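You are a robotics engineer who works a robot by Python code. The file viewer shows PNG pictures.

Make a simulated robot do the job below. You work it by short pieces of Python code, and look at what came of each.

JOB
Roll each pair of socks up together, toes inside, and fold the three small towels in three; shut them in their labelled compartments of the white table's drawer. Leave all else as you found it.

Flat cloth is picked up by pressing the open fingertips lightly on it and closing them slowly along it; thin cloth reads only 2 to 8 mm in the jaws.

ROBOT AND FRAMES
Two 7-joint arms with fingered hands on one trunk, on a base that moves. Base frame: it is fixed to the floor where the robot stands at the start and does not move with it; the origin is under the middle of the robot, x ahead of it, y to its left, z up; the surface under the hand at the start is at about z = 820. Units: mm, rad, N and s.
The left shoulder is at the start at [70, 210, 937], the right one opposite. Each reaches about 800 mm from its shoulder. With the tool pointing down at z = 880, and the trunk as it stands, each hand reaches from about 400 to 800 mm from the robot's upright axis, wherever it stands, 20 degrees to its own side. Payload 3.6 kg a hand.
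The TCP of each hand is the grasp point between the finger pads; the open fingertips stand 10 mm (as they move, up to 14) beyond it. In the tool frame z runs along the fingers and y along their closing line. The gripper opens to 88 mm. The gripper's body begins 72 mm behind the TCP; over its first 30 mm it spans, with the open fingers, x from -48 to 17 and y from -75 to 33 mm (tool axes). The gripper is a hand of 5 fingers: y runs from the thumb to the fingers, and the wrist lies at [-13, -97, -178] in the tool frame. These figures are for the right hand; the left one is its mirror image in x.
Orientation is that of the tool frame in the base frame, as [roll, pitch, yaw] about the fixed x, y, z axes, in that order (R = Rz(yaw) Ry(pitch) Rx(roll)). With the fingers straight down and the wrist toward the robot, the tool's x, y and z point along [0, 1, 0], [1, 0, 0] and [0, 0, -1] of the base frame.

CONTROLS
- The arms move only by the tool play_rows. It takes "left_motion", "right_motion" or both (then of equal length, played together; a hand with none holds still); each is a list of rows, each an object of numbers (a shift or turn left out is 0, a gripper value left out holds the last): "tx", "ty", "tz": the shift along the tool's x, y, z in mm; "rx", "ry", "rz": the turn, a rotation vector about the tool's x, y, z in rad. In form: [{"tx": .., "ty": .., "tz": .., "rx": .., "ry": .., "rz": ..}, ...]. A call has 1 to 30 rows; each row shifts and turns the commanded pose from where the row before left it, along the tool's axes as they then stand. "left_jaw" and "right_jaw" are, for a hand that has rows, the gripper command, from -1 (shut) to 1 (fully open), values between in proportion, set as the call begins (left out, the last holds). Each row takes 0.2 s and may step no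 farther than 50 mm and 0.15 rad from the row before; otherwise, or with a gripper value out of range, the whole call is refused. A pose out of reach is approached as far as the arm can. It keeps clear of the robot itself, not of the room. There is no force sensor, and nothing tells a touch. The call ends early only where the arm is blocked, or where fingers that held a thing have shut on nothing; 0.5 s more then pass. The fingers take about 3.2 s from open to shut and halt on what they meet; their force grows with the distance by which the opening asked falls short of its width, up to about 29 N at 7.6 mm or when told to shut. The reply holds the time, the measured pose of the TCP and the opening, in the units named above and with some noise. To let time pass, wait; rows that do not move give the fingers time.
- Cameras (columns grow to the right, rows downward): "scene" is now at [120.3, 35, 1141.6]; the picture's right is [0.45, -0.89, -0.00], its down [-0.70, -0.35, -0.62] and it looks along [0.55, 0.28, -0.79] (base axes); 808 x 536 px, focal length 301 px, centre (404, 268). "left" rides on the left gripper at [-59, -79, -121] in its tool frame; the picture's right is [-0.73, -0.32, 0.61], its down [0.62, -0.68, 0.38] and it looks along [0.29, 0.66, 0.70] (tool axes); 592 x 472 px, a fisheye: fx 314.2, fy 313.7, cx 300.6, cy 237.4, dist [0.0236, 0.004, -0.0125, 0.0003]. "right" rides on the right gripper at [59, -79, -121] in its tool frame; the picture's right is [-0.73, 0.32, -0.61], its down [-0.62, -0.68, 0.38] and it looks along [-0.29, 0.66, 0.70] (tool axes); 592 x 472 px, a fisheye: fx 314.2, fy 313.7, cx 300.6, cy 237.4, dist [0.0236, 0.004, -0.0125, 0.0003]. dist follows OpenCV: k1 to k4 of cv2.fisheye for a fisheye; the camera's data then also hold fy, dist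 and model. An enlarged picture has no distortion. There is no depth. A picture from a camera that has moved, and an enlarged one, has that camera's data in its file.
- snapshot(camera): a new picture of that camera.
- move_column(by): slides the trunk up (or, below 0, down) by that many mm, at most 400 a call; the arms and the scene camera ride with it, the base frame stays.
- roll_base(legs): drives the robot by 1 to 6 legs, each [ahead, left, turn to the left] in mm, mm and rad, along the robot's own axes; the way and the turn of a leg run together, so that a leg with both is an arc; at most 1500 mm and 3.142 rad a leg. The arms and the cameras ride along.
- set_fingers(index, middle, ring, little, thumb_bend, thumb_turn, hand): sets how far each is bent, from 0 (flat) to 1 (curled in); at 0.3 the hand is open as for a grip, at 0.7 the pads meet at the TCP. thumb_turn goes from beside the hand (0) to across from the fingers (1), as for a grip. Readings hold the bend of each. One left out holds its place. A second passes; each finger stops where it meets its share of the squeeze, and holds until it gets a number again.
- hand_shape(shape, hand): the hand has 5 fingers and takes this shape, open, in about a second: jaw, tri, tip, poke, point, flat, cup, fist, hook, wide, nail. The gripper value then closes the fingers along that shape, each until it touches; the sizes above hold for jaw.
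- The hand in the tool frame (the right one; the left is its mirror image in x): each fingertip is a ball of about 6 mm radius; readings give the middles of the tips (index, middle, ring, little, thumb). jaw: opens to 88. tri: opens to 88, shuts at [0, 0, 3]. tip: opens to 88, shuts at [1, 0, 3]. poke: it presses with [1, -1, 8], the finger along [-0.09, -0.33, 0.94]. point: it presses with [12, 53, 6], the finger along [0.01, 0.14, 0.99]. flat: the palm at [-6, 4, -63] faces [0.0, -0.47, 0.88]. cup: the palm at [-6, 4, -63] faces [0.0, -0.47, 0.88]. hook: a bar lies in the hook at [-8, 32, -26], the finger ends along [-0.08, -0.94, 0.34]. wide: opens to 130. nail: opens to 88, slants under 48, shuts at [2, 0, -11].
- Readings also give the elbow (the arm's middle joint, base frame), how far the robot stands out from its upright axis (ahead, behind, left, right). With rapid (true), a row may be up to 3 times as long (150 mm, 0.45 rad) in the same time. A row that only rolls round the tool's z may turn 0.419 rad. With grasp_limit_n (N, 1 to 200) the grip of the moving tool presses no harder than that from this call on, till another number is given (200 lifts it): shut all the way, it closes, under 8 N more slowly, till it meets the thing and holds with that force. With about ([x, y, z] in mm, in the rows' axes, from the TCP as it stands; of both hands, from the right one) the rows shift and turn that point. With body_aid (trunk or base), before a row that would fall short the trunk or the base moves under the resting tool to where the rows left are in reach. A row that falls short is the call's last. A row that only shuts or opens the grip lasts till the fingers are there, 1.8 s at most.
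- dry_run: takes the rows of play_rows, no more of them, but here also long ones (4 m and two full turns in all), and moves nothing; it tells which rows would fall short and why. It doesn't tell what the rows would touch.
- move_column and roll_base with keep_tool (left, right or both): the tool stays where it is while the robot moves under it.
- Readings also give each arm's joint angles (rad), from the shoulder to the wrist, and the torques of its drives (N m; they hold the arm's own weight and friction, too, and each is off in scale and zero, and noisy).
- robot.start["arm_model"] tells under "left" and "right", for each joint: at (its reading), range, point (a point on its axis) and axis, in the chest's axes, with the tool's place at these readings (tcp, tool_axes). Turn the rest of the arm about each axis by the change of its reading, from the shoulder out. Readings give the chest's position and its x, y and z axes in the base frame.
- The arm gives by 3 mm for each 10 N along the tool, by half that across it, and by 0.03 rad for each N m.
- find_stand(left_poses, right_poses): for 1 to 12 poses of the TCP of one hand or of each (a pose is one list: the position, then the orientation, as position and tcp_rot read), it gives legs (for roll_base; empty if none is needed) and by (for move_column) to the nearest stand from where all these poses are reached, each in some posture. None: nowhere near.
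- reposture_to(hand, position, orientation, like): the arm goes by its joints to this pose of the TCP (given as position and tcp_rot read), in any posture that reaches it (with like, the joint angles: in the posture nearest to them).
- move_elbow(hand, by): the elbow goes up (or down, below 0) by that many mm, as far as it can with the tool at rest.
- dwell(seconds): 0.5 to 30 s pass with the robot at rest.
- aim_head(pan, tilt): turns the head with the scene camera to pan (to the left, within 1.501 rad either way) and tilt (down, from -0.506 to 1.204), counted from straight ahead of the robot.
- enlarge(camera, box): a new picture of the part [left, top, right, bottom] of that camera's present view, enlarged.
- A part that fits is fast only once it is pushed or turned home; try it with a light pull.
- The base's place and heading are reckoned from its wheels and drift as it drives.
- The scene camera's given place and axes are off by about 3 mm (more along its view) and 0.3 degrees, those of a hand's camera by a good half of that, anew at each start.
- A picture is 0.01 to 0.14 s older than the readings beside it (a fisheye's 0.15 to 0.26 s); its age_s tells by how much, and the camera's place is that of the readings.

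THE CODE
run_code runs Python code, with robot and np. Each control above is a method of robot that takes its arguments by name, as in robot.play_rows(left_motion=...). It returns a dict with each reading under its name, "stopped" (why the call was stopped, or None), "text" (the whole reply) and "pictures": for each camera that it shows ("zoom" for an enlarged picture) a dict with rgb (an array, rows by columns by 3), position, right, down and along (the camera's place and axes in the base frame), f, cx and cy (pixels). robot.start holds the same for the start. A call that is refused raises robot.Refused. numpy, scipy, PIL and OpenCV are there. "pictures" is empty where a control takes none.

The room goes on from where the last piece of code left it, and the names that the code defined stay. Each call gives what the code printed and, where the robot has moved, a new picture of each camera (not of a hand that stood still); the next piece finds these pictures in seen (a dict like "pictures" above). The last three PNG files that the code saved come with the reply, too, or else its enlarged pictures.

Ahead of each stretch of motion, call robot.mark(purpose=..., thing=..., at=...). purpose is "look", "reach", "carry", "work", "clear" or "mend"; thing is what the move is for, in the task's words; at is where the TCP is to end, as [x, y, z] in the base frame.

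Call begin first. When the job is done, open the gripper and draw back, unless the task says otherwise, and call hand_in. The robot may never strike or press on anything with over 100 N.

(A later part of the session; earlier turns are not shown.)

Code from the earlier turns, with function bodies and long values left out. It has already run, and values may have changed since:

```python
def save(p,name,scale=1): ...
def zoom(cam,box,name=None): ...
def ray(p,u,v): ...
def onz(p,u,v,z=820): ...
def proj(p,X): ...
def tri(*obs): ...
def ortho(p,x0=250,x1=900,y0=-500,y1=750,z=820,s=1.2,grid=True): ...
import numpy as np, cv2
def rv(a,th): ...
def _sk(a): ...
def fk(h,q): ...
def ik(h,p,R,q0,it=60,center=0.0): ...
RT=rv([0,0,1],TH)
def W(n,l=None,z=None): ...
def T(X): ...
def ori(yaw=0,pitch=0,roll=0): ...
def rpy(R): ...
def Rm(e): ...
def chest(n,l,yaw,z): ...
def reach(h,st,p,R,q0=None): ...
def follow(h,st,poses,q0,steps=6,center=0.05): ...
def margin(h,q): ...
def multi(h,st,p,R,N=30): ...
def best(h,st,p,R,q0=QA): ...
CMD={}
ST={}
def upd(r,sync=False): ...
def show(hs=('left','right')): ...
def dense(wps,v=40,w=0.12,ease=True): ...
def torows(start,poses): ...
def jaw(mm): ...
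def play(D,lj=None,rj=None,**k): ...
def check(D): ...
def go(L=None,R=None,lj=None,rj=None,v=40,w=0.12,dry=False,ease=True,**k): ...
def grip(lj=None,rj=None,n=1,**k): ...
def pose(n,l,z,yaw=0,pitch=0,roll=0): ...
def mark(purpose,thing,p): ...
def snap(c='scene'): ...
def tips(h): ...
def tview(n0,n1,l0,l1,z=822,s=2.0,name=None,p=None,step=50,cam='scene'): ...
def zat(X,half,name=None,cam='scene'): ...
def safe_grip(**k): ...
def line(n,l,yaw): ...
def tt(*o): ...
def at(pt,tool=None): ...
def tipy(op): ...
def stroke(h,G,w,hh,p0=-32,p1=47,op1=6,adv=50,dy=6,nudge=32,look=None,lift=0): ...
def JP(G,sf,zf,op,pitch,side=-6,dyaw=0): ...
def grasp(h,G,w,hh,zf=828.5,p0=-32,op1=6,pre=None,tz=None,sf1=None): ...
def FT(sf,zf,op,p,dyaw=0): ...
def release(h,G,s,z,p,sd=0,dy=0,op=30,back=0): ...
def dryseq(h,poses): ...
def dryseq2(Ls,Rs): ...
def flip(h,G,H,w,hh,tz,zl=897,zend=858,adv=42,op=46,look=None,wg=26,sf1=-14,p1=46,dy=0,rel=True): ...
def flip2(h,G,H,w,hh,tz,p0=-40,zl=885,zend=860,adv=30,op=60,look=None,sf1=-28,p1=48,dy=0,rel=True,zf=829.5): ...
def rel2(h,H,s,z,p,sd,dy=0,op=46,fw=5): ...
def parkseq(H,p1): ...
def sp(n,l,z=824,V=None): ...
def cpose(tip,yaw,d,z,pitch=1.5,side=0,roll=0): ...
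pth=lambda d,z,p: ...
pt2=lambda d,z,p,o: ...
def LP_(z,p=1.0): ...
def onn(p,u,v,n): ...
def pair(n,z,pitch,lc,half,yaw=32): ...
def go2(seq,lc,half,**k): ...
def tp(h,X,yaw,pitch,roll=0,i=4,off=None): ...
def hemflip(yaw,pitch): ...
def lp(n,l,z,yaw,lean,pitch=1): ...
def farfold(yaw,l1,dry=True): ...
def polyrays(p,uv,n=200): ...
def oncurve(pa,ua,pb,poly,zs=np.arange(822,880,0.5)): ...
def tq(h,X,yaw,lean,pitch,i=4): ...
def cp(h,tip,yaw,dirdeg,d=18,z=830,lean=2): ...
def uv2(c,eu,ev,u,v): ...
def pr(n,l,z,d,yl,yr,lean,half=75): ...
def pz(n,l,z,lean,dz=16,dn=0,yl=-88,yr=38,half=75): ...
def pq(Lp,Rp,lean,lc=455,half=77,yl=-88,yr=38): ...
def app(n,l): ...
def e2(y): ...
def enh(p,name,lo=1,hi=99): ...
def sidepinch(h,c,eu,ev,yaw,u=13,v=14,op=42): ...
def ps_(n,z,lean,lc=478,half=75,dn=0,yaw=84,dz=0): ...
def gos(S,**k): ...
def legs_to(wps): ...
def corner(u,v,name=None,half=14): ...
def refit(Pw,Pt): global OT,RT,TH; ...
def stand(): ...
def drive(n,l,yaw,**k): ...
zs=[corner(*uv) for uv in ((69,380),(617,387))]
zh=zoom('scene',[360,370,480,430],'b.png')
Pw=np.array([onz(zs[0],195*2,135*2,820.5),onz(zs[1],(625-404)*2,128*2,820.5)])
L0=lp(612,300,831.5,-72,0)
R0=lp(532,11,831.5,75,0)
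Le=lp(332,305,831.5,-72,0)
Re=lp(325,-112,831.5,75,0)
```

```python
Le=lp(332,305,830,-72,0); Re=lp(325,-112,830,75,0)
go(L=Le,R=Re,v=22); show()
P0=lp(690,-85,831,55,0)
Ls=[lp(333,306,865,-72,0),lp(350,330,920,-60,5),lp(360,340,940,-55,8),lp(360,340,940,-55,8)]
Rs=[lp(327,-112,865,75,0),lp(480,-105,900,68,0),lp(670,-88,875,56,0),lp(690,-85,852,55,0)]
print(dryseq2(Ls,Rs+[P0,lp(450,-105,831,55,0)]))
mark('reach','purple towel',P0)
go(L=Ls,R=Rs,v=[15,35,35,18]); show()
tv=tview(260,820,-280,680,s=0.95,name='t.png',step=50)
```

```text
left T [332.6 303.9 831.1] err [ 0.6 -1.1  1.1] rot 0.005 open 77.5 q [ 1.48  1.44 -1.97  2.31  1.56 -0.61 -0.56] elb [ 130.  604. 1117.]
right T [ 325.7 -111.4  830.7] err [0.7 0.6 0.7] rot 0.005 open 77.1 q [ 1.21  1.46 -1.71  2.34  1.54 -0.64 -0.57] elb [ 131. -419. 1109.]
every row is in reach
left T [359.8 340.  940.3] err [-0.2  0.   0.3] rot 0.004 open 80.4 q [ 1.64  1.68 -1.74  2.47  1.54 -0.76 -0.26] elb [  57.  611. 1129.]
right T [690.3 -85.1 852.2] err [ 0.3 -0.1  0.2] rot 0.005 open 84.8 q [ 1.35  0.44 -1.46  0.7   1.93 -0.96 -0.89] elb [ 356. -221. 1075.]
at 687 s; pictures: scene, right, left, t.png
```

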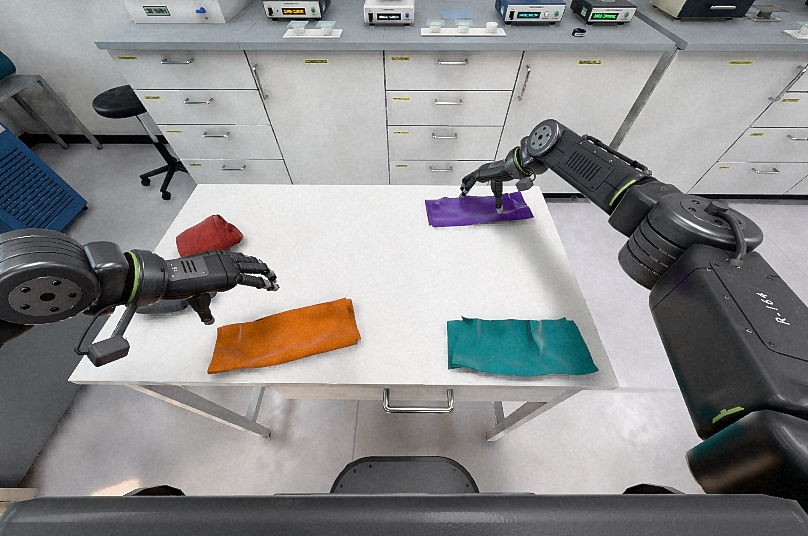

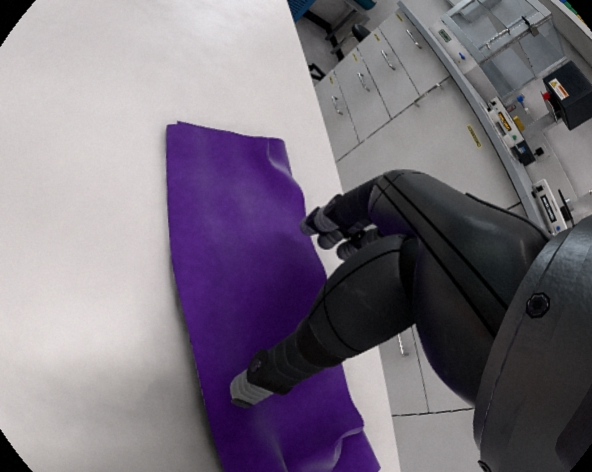

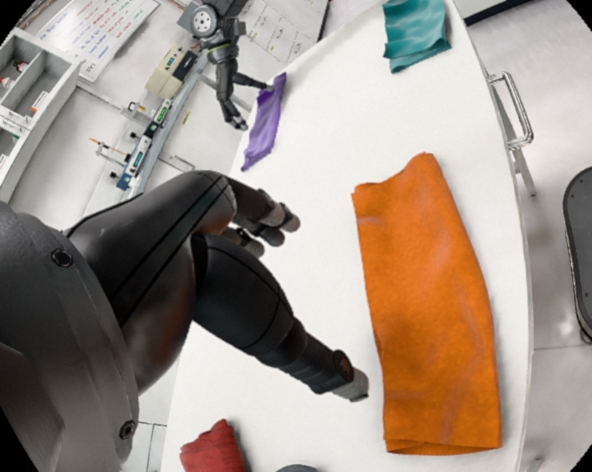

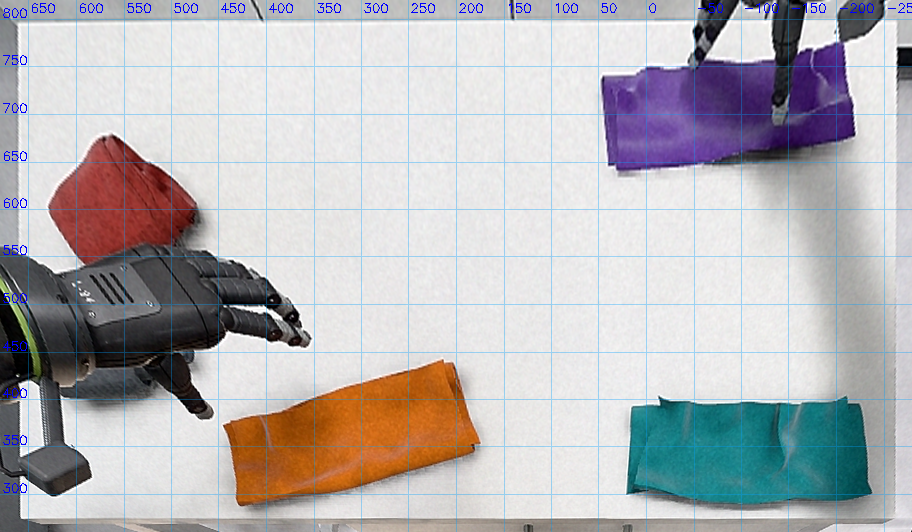

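```python
P0=lp(700,-83,830,58,0)
mark('carry','purple towel',lp(458,-70,830,60,0))
go(R=P0,v=9); show(['right'])
go(R=[lp(660,-81,830,58,0)],v=14)
zb=snap('right')
go(R=[lp(458,-70,830,62,0)],v=22); show(['right'])
tv=tview(260,820,-280,680,s=0.95,name='t.png',step=50)
```

```text
right T [701.  -82.9 830.5] err [1.  0.1 0.5] rot 0.003 open 84.8 q [ 1.34  0.18 -1.3   0.16  1.95 -1.09 -1.25] elb [ 373. -143. 1071.]
right T [458.2 -70.  830.7] err [ 0.2 -0.   0.7] rot 0.007 open 81.3 q [ 1.28  1.09 -1.64  1.99  1.44 -0.68 -0.2 ] elb [ 233. -375. 1084.]
at 694 s; pictures: scene, right, t.png
```

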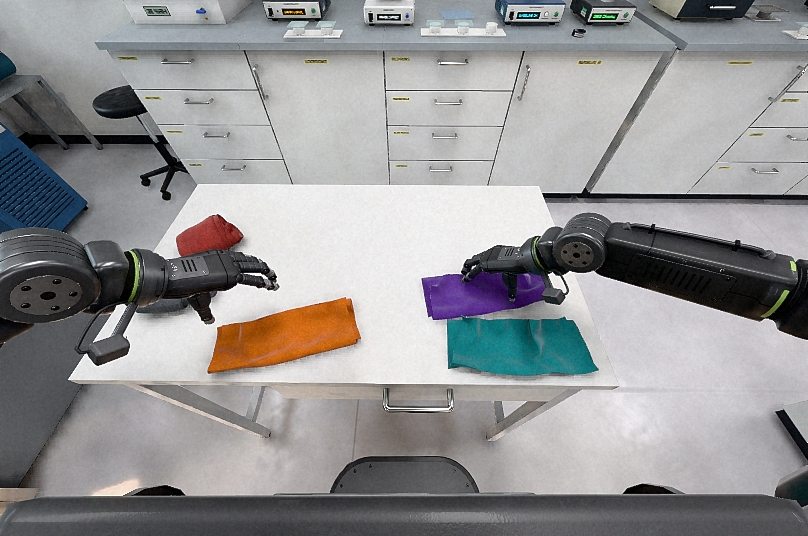

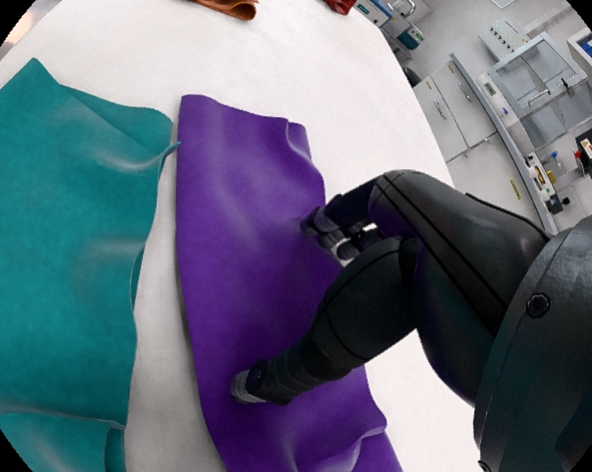

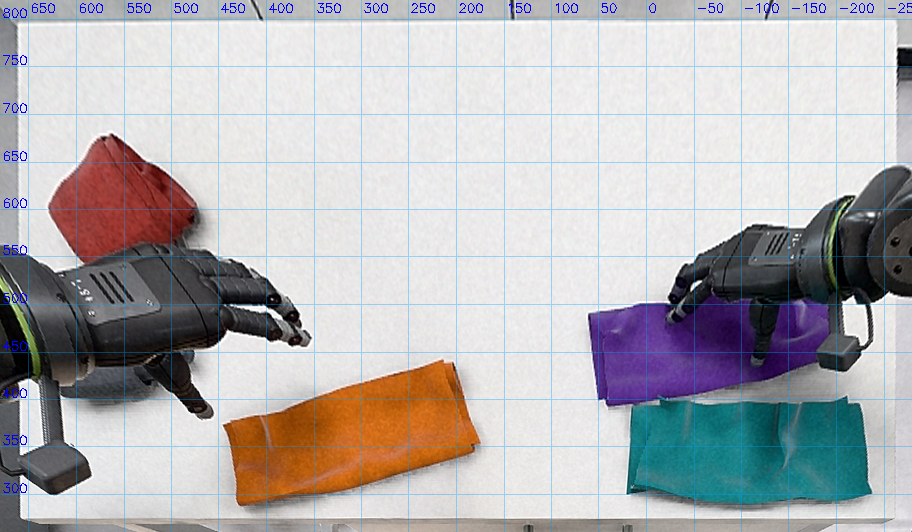

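```python
zc=zoom('left',[470,50,570,170],'c.png'); zh=zoom('scene',[360,370,480,430],'b.png')
```

```text
at 696 s; pictures: c.png, b.png
```

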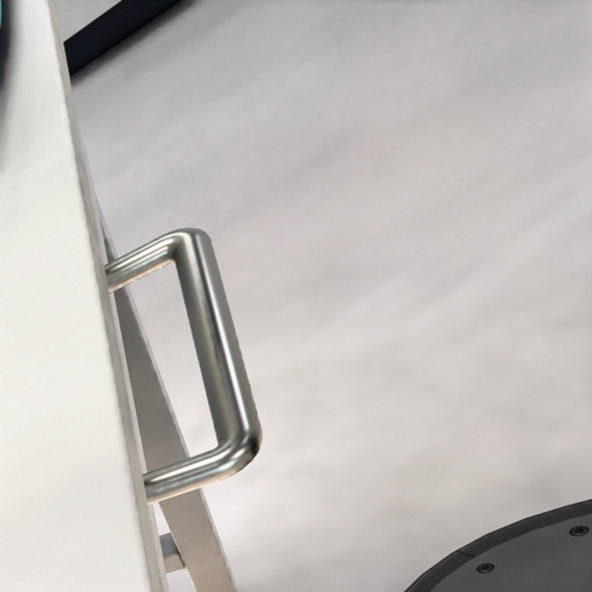

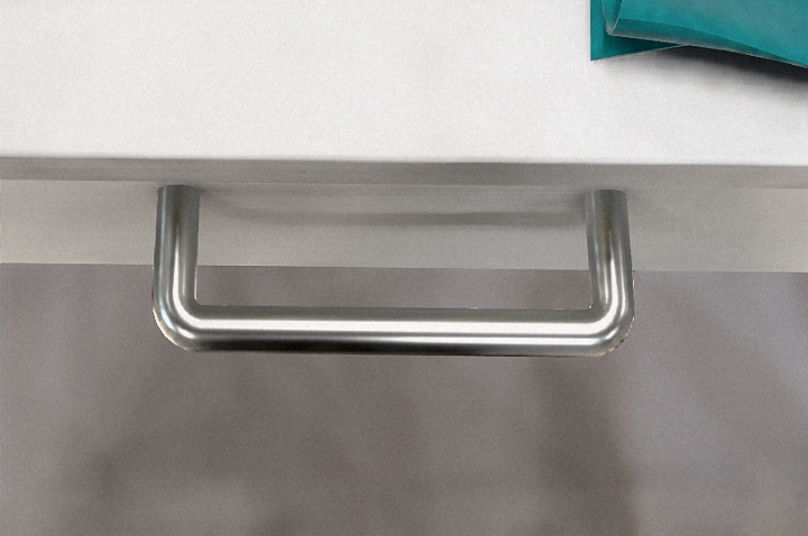

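```python
import inspect
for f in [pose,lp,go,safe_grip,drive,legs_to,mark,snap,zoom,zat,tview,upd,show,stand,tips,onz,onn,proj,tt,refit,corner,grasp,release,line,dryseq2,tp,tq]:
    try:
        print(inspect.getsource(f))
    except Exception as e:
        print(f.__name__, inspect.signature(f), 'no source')
show()
```

```text
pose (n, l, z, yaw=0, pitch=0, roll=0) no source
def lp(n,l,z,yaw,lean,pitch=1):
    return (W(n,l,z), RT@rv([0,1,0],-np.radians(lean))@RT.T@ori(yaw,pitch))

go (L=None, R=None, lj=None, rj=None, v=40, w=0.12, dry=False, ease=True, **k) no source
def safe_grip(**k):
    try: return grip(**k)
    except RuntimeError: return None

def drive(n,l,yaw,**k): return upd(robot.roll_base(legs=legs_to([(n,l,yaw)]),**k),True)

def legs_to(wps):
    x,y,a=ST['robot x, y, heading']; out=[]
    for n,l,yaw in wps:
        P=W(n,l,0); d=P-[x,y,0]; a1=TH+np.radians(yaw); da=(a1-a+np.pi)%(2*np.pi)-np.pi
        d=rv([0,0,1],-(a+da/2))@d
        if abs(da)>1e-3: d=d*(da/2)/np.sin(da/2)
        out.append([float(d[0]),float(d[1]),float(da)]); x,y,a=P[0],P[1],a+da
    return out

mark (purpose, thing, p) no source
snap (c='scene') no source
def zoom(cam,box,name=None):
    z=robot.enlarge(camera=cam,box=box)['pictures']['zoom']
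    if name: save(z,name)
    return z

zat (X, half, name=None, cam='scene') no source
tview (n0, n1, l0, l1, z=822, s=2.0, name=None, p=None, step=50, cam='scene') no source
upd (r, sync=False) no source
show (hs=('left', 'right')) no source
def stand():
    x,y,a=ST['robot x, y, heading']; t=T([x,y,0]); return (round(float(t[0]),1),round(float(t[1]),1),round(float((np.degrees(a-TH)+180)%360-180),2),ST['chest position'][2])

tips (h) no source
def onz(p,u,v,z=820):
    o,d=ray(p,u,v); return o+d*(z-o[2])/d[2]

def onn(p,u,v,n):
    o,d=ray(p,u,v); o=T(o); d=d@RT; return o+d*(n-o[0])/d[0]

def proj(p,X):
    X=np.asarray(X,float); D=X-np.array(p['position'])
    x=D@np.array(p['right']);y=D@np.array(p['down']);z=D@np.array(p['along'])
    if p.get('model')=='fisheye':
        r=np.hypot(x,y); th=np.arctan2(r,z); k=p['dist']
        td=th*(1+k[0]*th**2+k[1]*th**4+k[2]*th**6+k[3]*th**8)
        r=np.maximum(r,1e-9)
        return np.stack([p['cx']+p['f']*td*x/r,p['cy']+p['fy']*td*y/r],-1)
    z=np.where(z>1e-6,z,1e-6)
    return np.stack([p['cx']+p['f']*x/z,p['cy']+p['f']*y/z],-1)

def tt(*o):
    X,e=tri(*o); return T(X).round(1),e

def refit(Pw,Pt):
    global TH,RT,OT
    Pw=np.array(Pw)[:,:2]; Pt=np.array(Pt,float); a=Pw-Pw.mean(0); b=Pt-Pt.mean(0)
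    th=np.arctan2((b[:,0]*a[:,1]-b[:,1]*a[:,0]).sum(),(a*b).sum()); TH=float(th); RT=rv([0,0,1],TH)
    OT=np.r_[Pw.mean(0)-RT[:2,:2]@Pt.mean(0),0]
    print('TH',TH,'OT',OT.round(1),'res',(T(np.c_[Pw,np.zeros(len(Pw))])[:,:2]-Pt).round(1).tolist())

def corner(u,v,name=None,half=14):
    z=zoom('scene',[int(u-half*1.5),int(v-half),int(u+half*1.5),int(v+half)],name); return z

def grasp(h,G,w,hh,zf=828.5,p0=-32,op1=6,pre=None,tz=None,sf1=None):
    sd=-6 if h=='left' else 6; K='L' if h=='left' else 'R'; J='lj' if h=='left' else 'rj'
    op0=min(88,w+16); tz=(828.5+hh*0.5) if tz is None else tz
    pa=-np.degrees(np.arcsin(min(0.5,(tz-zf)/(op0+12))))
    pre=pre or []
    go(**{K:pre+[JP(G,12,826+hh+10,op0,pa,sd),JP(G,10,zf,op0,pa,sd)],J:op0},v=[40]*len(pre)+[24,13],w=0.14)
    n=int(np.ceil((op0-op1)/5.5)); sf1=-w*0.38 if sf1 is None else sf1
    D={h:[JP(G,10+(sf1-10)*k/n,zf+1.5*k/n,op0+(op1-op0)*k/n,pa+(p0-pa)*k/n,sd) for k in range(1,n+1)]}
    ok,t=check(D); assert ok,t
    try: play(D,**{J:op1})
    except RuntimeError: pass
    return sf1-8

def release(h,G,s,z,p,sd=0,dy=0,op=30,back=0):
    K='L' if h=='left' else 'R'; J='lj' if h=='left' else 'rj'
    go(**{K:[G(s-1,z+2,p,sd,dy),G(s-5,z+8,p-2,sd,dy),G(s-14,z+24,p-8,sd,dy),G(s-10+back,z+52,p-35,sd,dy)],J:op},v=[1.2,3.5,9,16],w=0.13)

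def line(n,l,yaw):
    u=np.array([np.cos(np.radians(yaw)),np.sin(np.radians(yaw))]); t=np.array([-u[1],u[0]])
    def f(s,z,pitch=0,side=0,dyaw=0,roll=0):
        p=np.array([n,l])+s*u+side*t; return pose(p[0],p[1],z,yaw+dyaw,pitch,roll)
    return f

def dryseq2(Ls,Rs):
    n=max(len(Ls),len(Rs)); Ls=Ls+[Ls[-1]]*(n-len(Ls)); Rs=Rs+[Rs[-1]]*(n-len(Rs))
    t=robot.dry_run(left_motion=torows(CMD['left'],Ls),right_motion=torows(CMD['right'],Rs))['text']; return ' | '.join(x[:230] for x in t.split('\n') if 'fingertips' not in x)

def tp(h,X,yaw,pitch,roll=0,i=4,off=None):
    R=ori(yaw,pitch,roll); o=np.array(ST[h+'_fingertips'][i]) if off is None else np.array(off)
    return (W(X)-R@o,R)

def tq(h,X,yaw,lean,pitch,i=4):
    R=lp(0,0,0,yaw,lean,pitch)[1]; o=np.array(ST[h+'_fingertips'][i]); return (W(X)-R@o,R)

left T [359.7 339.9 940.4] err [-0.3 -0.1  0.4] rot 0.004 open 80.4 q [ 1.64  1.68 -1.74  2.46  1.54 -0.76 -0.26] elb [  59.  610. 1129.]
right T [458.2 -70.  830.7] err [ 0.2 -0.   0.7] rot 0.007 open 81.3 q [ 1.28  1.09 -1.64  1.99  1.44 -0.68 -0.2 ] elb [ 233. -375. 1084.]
at 696 s; pictures: none, as the robot has not moved
```

```python
p=lp(430,-100,935,50,5)
mark('clear','purple towel',p)
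go(R=[lp(458,-70,850,62,0),p],v=[12,35])
show()
s=snap('scene'); save(s,'scene.png')
tview(230,720,-300,680,s=1.3,name='tv.png')
print(stand())
```

```text
left T [360.1 339.6 940.4] err [ 0.1 -0.4  0.4] rot 0.004 open 80.4 q [ 1.64  1.68 -1.74  2.46  1.54 -0.76 -0.26] elb [  60.  611. 1129.]
right T [430.7 -99.8 933.7] err [ 0.7  0.2 -1.3] rot 0.004 open 86.5 q [ 1.4   1.34 -1.5   2.31  1.32 -0.82  0.14] elb [ 172. -408. 1120.]
(-1.4, 95.4, 0.55, 1134.0)
at 699 s; pictures: scene, right, scene.png, tv.png
```

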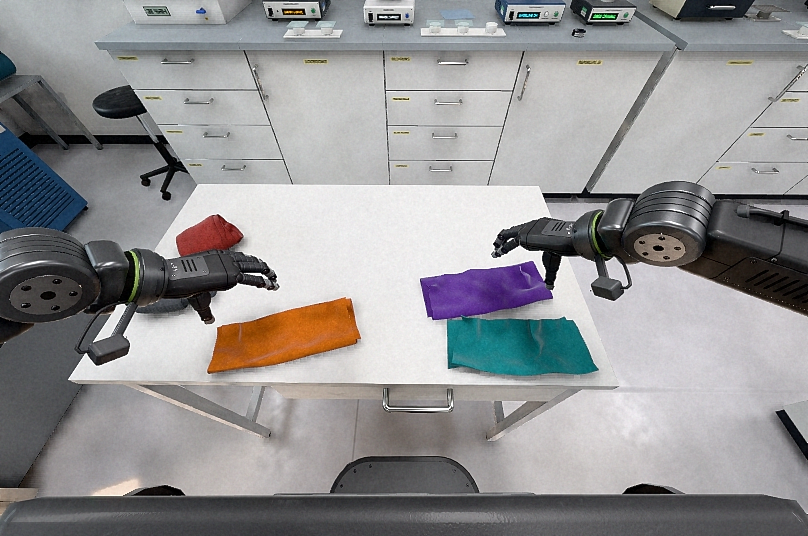

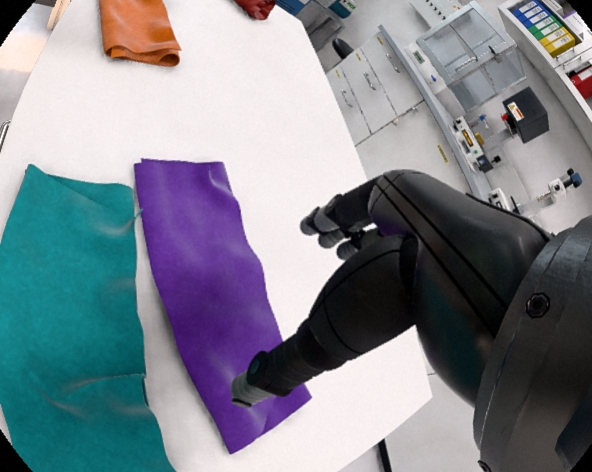

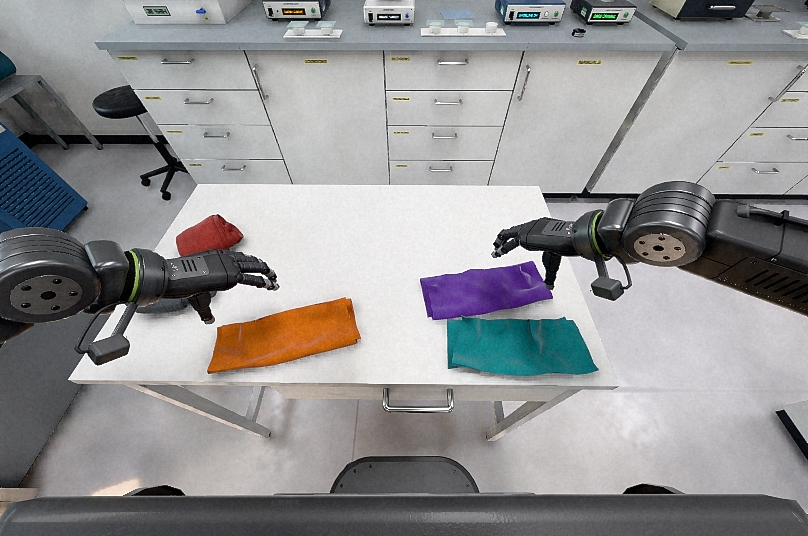

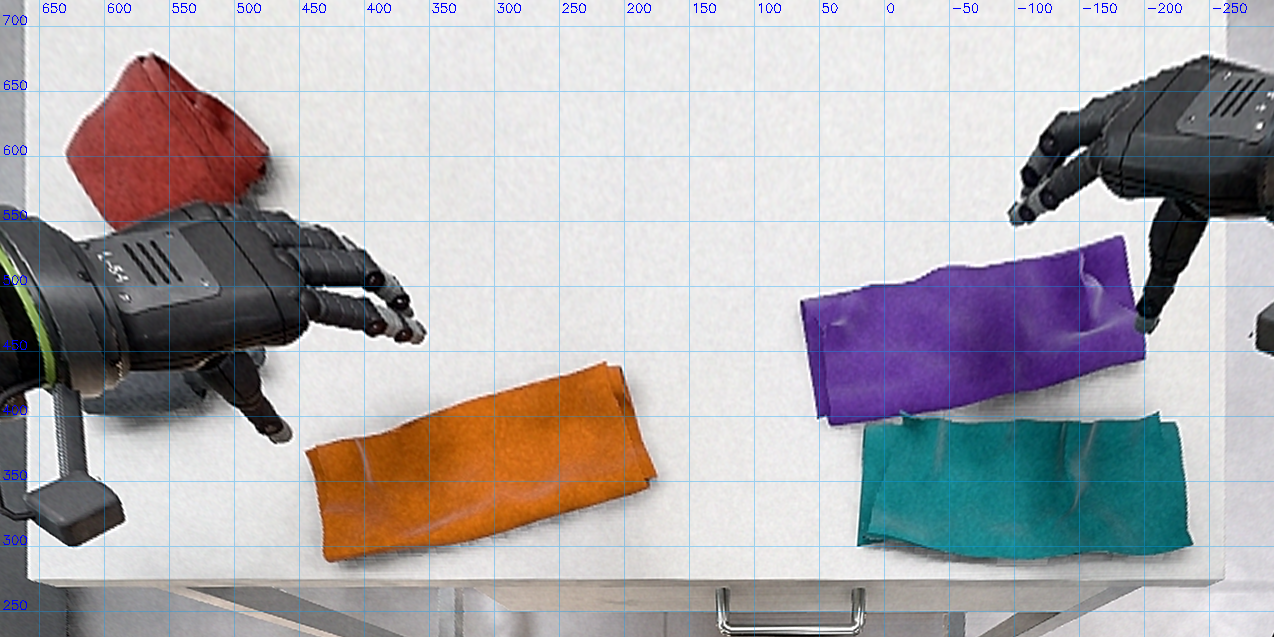

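```python
zh0=zat((254,67,730),45,'zh0.png')
mark('reach','drawer handle',pose(258,60,730,0,65))
drive(-280,-20,0)
print(stand()); show()
s=snap('scene'); save(s,'scene.png')
zh1=zat((254,67,730),40,'zh1.png')
print(np.round(RT.T@ori(0,65),2))
```

```text
(-281.7, -26.8, 0.32, 1133.8)
left T [ 82.3 219.5 939.5] err [0. 0. 0.] rot 0.000 open 80.4 q [ 1.64  1.68 -1.74  2.46  1.54 -0.76 -0.26] elb [-218.  491. 1129.]
right T [ 151.  -220.5  933.1] err [0. 0. 0.] rot 0.000 open 86.5 q [ 1.4   1.34 -1.5   2.3   1.32 -0.82  0.14] elb [-111. -528. 1120.]
[[ 0.    0.42  0.91]
 [ 1.   -0.    0.  ]
 [ 0.    0.91 -0.42]]
at 703 s; pictures: scene, right, left, zh0.png, scene.png, zh1.png
```

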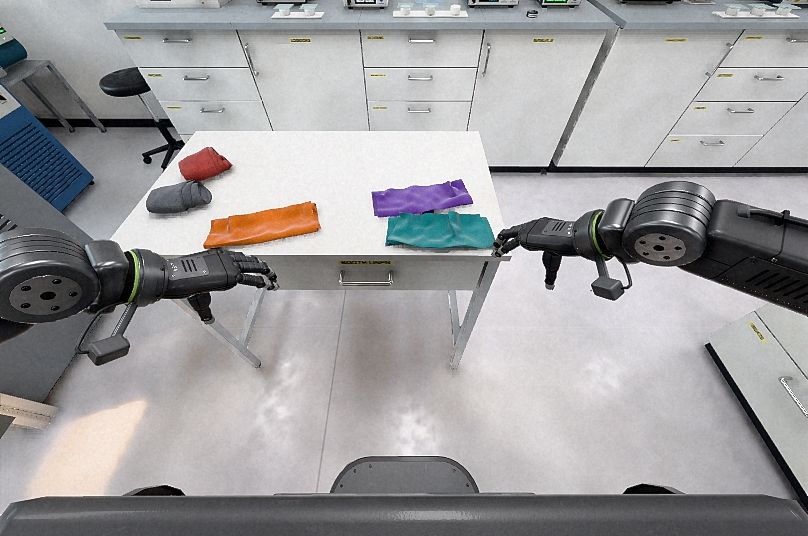

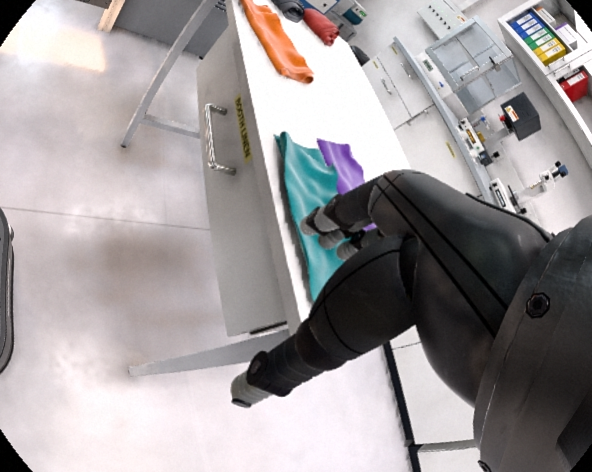

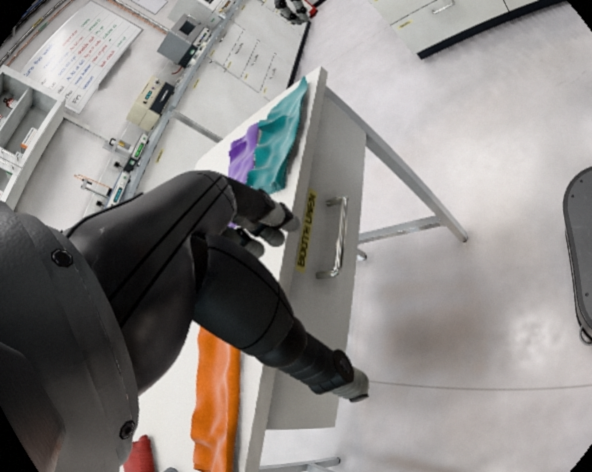

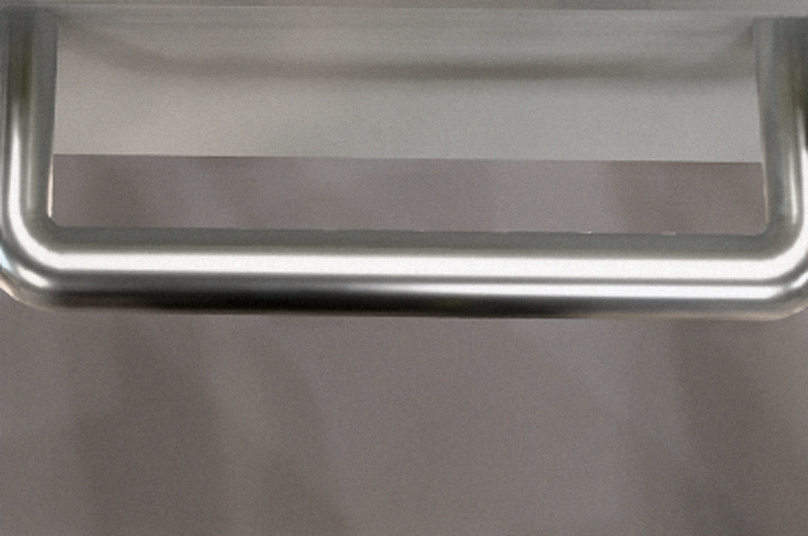

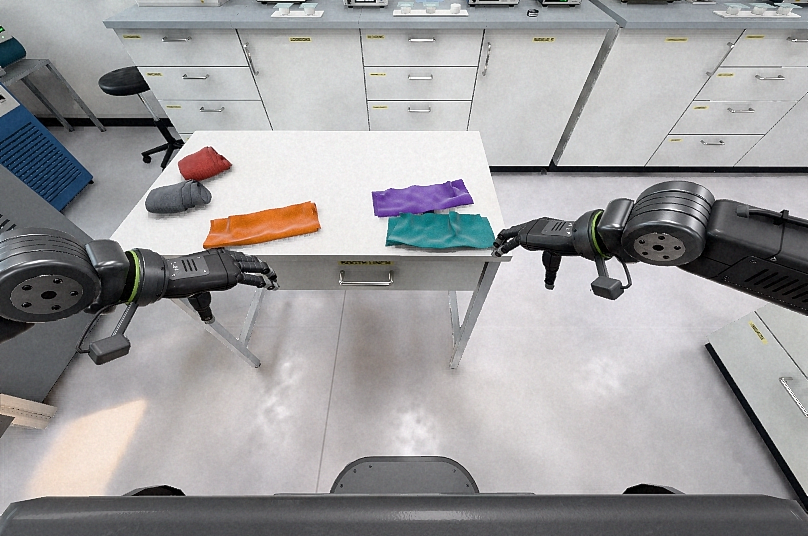

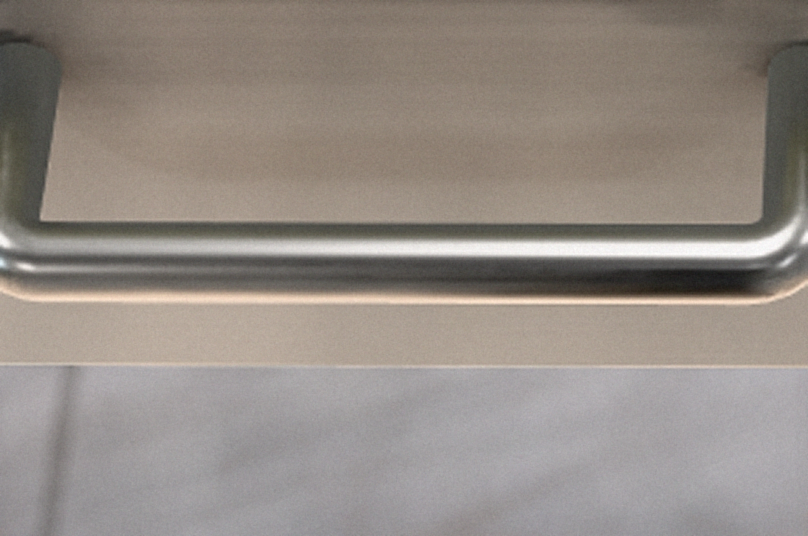

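```python
print(tt((zh0,409,274),(zh1,404,262)))
zr=zoom('right',[165,90,275,185],'zr.png'); zl=zoom('left',[280,185,400,290],'zl.png')
zs=zoom('scene',[326,252,406,302],'zs.png')
```

```text
(array([254.2,  67.4, 732.6]), [0.4, 0.4])
at 705 s; pictures: zr.png, zl.png, zs.png
```

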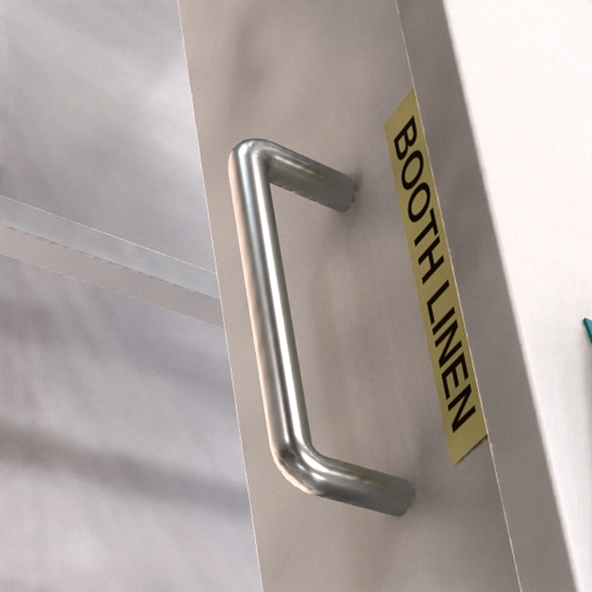

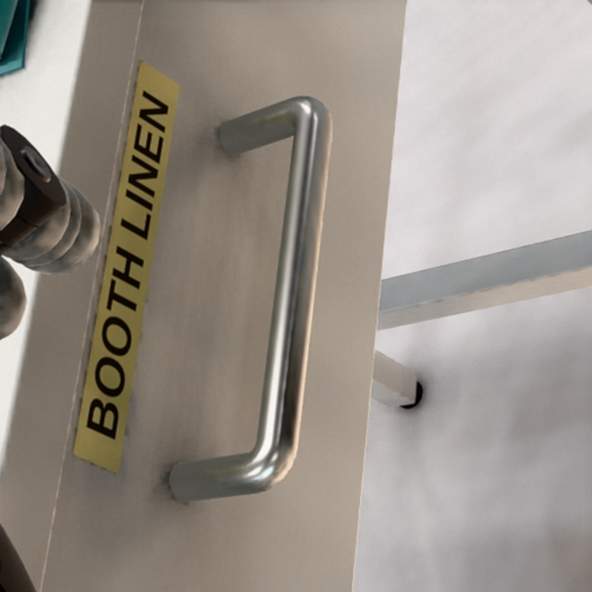

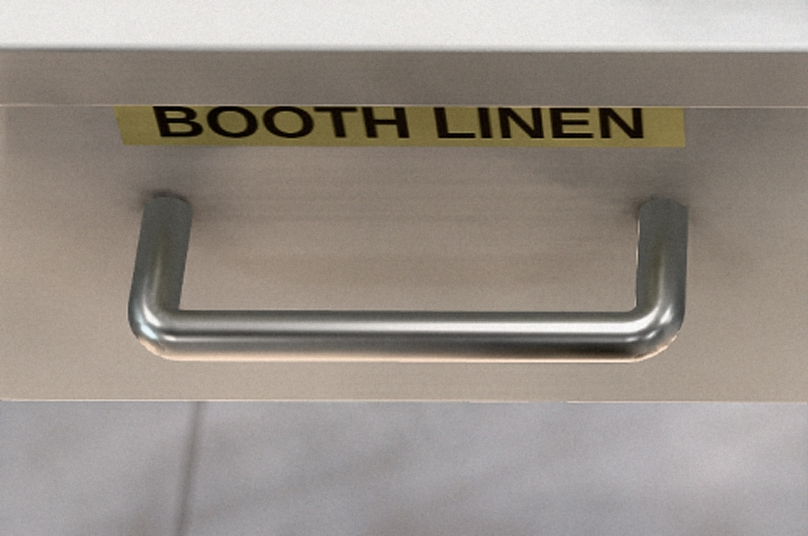

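```python
print(tt((zr,250,158),(zl,272,466),(zs,152,334)))
print(tt((zr,298,468),(zl,312,116),(zs,662,337)))
print(tt((zr,350,194),(zl,176,482),(zs,167,212)), tt((zr,408,497),(zl,226,138),(zs,663,215)))
for pit in [62,70,80]:
    Ls=[pose(130,110,830,-20,40),pose(190,55,748,0,pit),pose(258,55,732,0,pit),pose(100,55,732,0,pit),pose(40,55,732,0,pit)]
    print(pit,robot.dry_run(left_motion=torows(CMD['left'],Ls))['text'][:600])
```

```text
(array([247.5, 124.5, 740.2]), [1.7, 1.2, 2.4])
(array([248. ,   6.4, 739.6]), [1.6, 0.5, 1.4])
(array([283.2, 125.9, 741.5]), [1.6, 1.0, 1.7]) (array([283.4,   5.8, 741.4]), [1.0, 0.5, 1.0])
62 left hand would fall short: row 1 (row 1: joint 4 at its end (1 is at the shoulder); short by 117.0 mm and 0.611 rad; another posture of the arm reaches the last pose; with body_aid the robot looks for a place from which the rows are in reach)
left fingertips at the last pose, as now bent (base frame): [[1043.0, 61.0, 775.0], [1037.0, 47.0, 775.0], [1035.0, 33.0, 777.0], [1047.0, 15.0, 782.0], [1086.0, 41.0, 687.0]]
70 left hand would fall short: row 1 (row 1: joint 4 at its end (1 is at the shoulder); short by 117.0 mm and 0.611 rad; another posture of the arm reaches the last pose; with body_aid the robot looks for a place from which the rows are in reach)
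left fingertips at the last pose, as now bent (base frame): [[1049.0, 59.0, 778.0], [1043.0, 46.0, 778.0], [1041.0, 32.0, 780.0], [1053.0, 13.0, 783.0], [1080.0, 43.0, 685.0]]
80 left hand would fall short: row 1 (row 1: joint 4 at its end (1 is at the shoulder); short by 117.0 mm and 0.611 rad; another posture of the arm reaches the last pose; with body_aid the robot looks for a place from which the rows are in reach)
left fingertips at the last pose, as now bent (base frame): [[1056.0, 56.0, 781.0], [1051.0, 43.0, 781.0], [1050.0, 29.0, 782.0], [1062.0, 10.0, 782.0], [1072.0, 46.0, 683.0]]
at 707 s; pictures: scene
```

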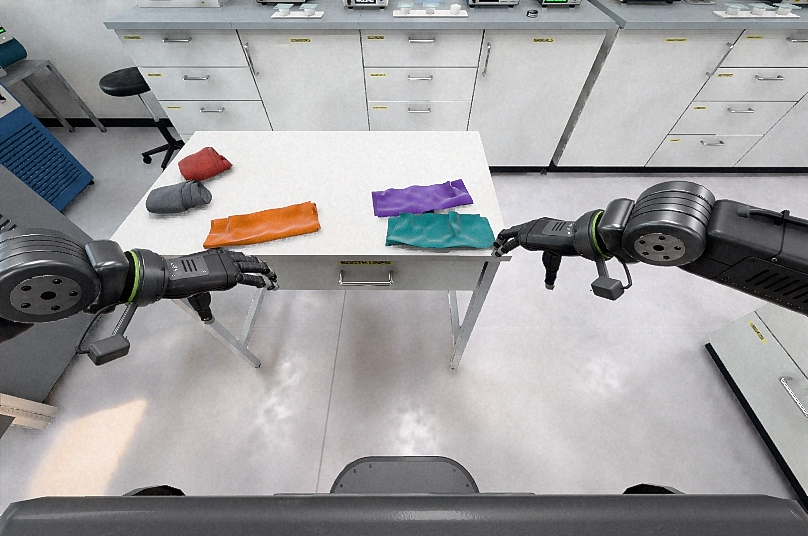

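```python
for pit in [55,62,70,80]:
    Ls=[pose(170,200,890,-35,20),pose(200,110,800,-12,pit-15),pose(205,58,752,0,pit),pose(252,56,738,0,pit),pose(150,56,738,0,pit),pose(100,56,738,0,pit),pose(50,56,738,0,pit)]
    print(pit,robot.dry_run(left_motion=torows(CMD['left'],Ls))['text'].split('\n')[0][:300])
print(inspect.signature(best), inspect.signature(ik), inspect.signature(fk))
print(robot.start['arm_model']['left'])
```

```text
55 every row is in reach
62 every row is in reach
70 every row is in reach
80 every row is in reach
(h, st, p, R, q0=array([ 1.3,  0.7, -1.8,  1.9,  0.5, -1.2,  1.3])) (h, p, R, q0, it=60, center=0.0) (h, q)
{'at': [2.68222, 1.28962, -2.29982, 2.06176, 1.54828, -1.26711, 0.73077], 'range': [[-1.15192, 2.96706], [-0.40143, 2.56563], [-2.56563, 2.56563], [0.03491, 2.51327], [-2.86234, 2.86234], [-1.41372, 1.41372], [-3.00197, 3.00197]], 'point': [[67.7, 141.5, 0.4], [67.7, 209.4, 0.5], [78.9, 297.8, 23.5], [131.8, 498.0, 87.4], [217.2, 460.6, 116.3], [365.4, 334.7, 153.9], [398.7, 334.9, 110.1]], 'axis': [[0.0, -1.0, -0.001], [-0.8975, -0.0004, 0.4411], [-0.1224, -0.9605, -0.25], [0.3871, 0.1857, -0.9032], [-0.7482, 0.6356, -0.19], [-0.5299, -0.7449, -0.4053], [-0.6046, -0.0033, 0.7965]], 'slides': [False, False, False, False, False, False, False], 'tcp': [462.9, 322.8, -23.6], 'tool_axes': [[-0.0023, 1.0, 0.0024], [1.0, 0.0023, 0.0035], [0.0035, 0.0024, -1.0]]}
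at 709 s; pictures: scene
```

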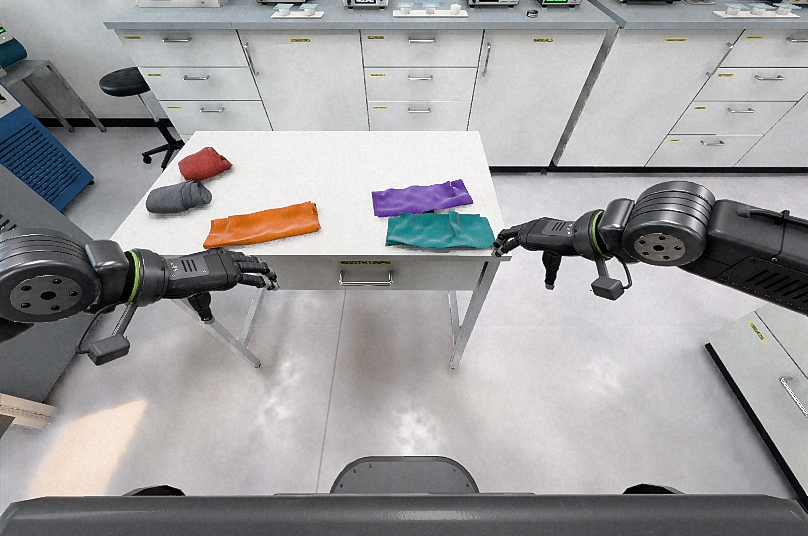

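```python
mark('reach','drawer handle',pose(254,56,738,0,70))
go(L=[pose(170,200,890,-35,20),pose(195,110,800,-12,55),pose(205,57,750,0,70)],lj=46,v=40,w=0.13)
show(['left']); pl=snap('left'); save(pl,'pl.png')
for X in [(248,124.5,740),(248,6.4,740)]: print(proj(pl,W(X)), proj(snap('right'),W(X)))
```

```text
left T [204.   56.1 750.7] err [-1.  -0.9  0.7] rot 0.004 open 45.8 q [ 0.32  0.46 -1.33  1.48 -1.58 -1.32  2.12] elb [-117.  295.  863.]
[275.13 361.01] [208.8  106.71]
[418.17 259.81] [215.14 166.39]
at 713 s; pictures: scene, left, pl.png
```

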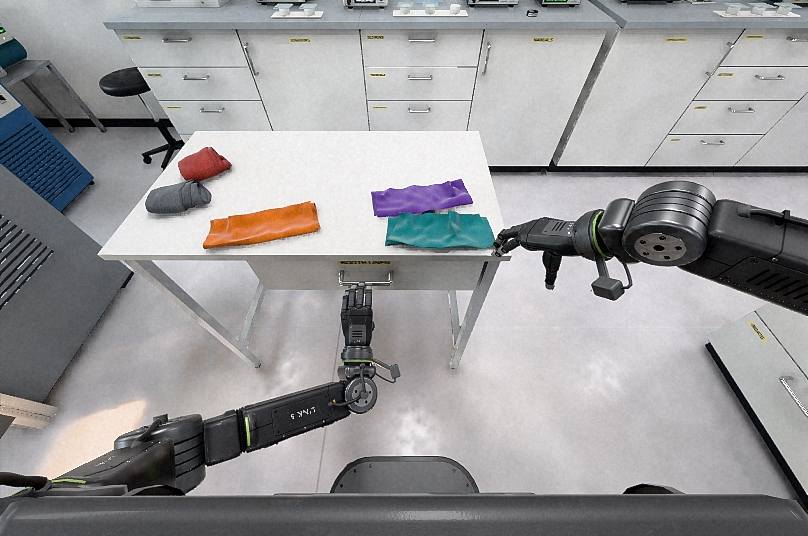

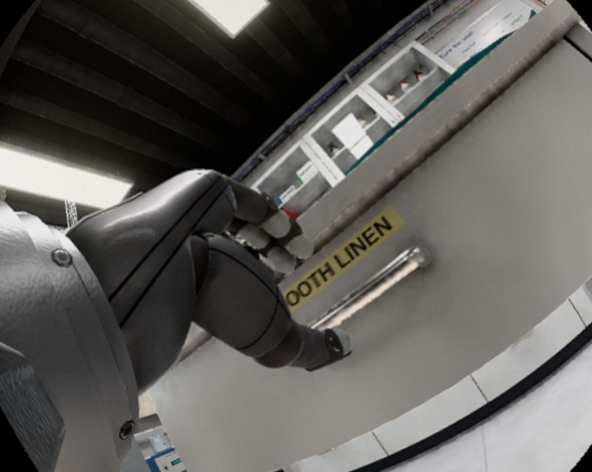

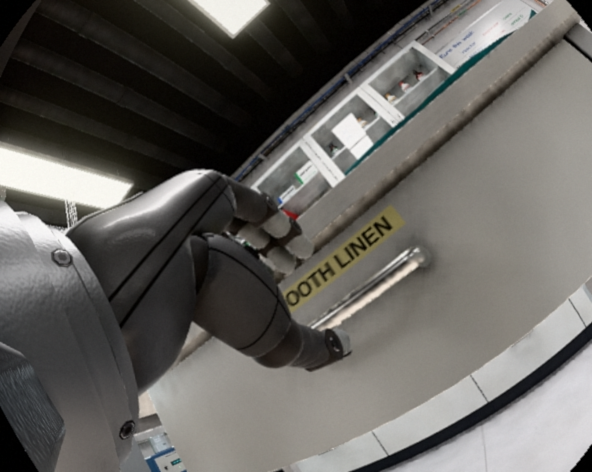

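```python
go(L=[pose(255,57,738.5,0,70)],v=18)
r=safe_grip(lj=0,grasp_limit_n=200)
show(['left']); print(ST['left_fingertips']); print(tips('left'))
print([k for k in ST.keys()])
```

```text
left T [255.1  56.8 737. ] err [ 0.1 -0.2 -1.5] rot 0.011 open 0.4 q [ 0.33  0.36 -1.19  1.28 -1.66 -1.18  2.22] elb [-106.  266.  857.]
[[-4.2, 1.5, 2.1], [9.0, 0.8, 1.5], [23.0, 2.7, -0.4], [36.5, 8.3, -8.8], [-0.4, -5.4, 1.3]]
[[257.59  52.56 737.64]
 [256.79  65.76 737.34]
 [255.65  79.73 739.93]
 [249.68  93.14 748.21]
 [254.48  56.43 731.48]]
['stopped', 't', 'left_position', 'left_tcp_rot', 'left_opening', 'left_shape', 'left_bend', 'left_fingertips', 'left_joint angles', 'left_joint torques', 'left_elbow', 'right_position', 'right_tcp_rot', 'right_opening', 'right_shape', 'right_bend', 'right_fingertips', 'right_joint angles', 'right_joint torques', 'right_elbow', 'trunk travel left (down, up)', 'robot x, y, heading', 'stands out', 'chest position', 'chest axes', 'head pan, tilt', "left joints allow a turn about the tool's z of", "right joints allow a turn about the tool's z of", 'stopped in row 1 (right hand)', 'stopped in row 1 (left hand)', 'stopped in row 5 (right hand)', 'cut short']
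at 717 s; pictures: scene, left
```

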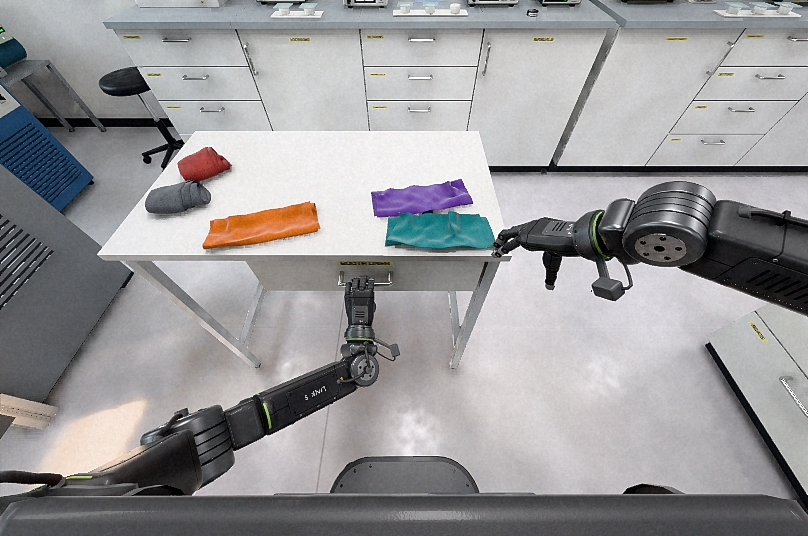

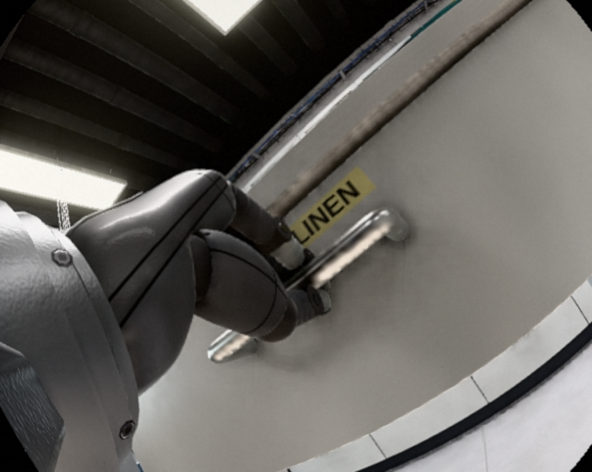

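```python
za=zoom('left',[200,190,420,380],'za.png'); zb=zoom('right',[180,95,270,185],'zb.png'); zc=zoom('scene',[330,255,402,305],'zc.png')
```

```text
at 717 s; pictures: za.png, zb.png, zc.png
```

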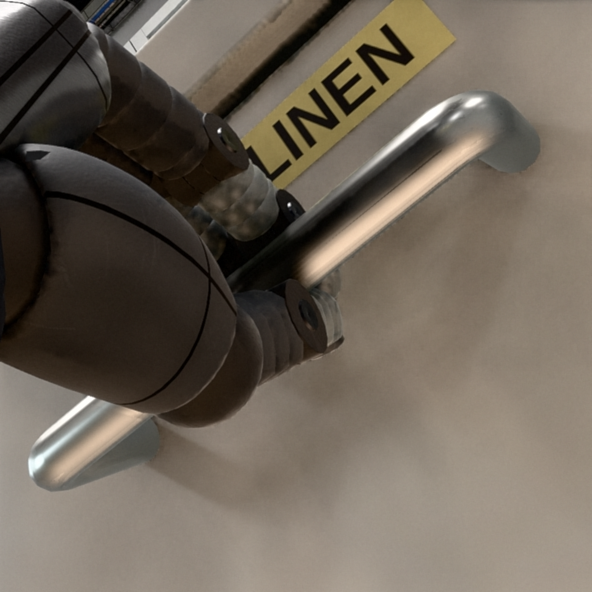

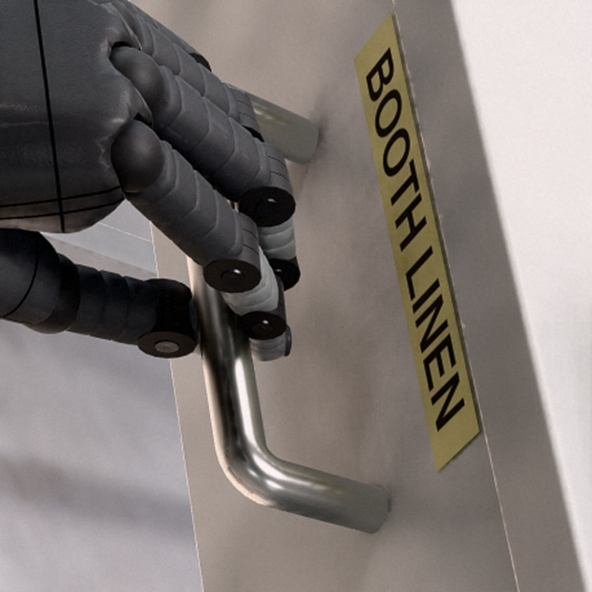

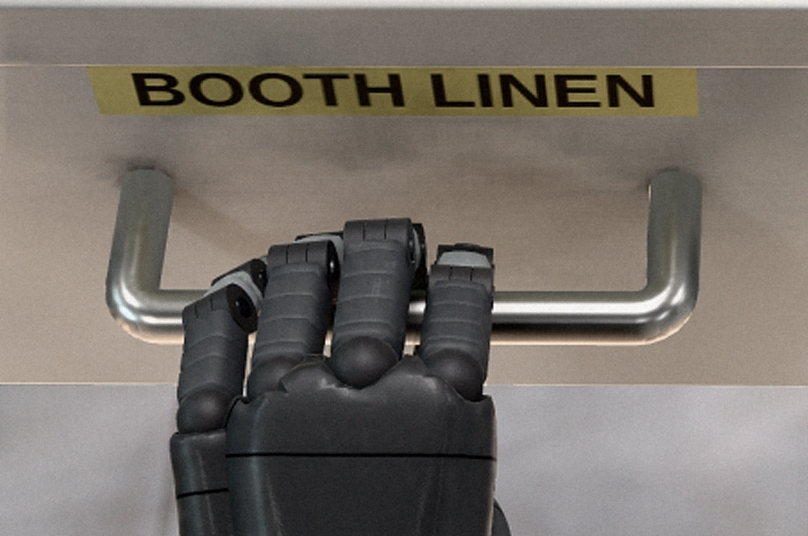

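```python
mark('work','drawer',pose(55,57,738,0,70))
tq0=np.array(ST['left_joint torques'])
go(L=[pose(55,57,738,0,70)],v=18)
show(['left']); print(ST['left_fingertips']); print(tq0, ST['left_joint torques'])
```

```text
left T [ 56.   57.1 737.2] err [ 1.   0.1 -0.8] rot 0.010 open 0.0 q [-0.3   0.41 -0.94  1.66 -2.12 -1.21  2.17] elb [-283.  285.  852.]
[[-3.4, 2.6, 1.5], [9.2, 1.1, 2.6], [22.1, 2.7, 0.4], [36.5, 8.3, -8.8], [0.7, -6.1, 0.3]]
[ 9.42 -0.39  3.51  4.77 -1.02 -1.4   0.23] [0.12, -0.37, -0.74, 5.44, -1.33, -0.91, 0.37]
at 721 s; pictures: scene, left
```

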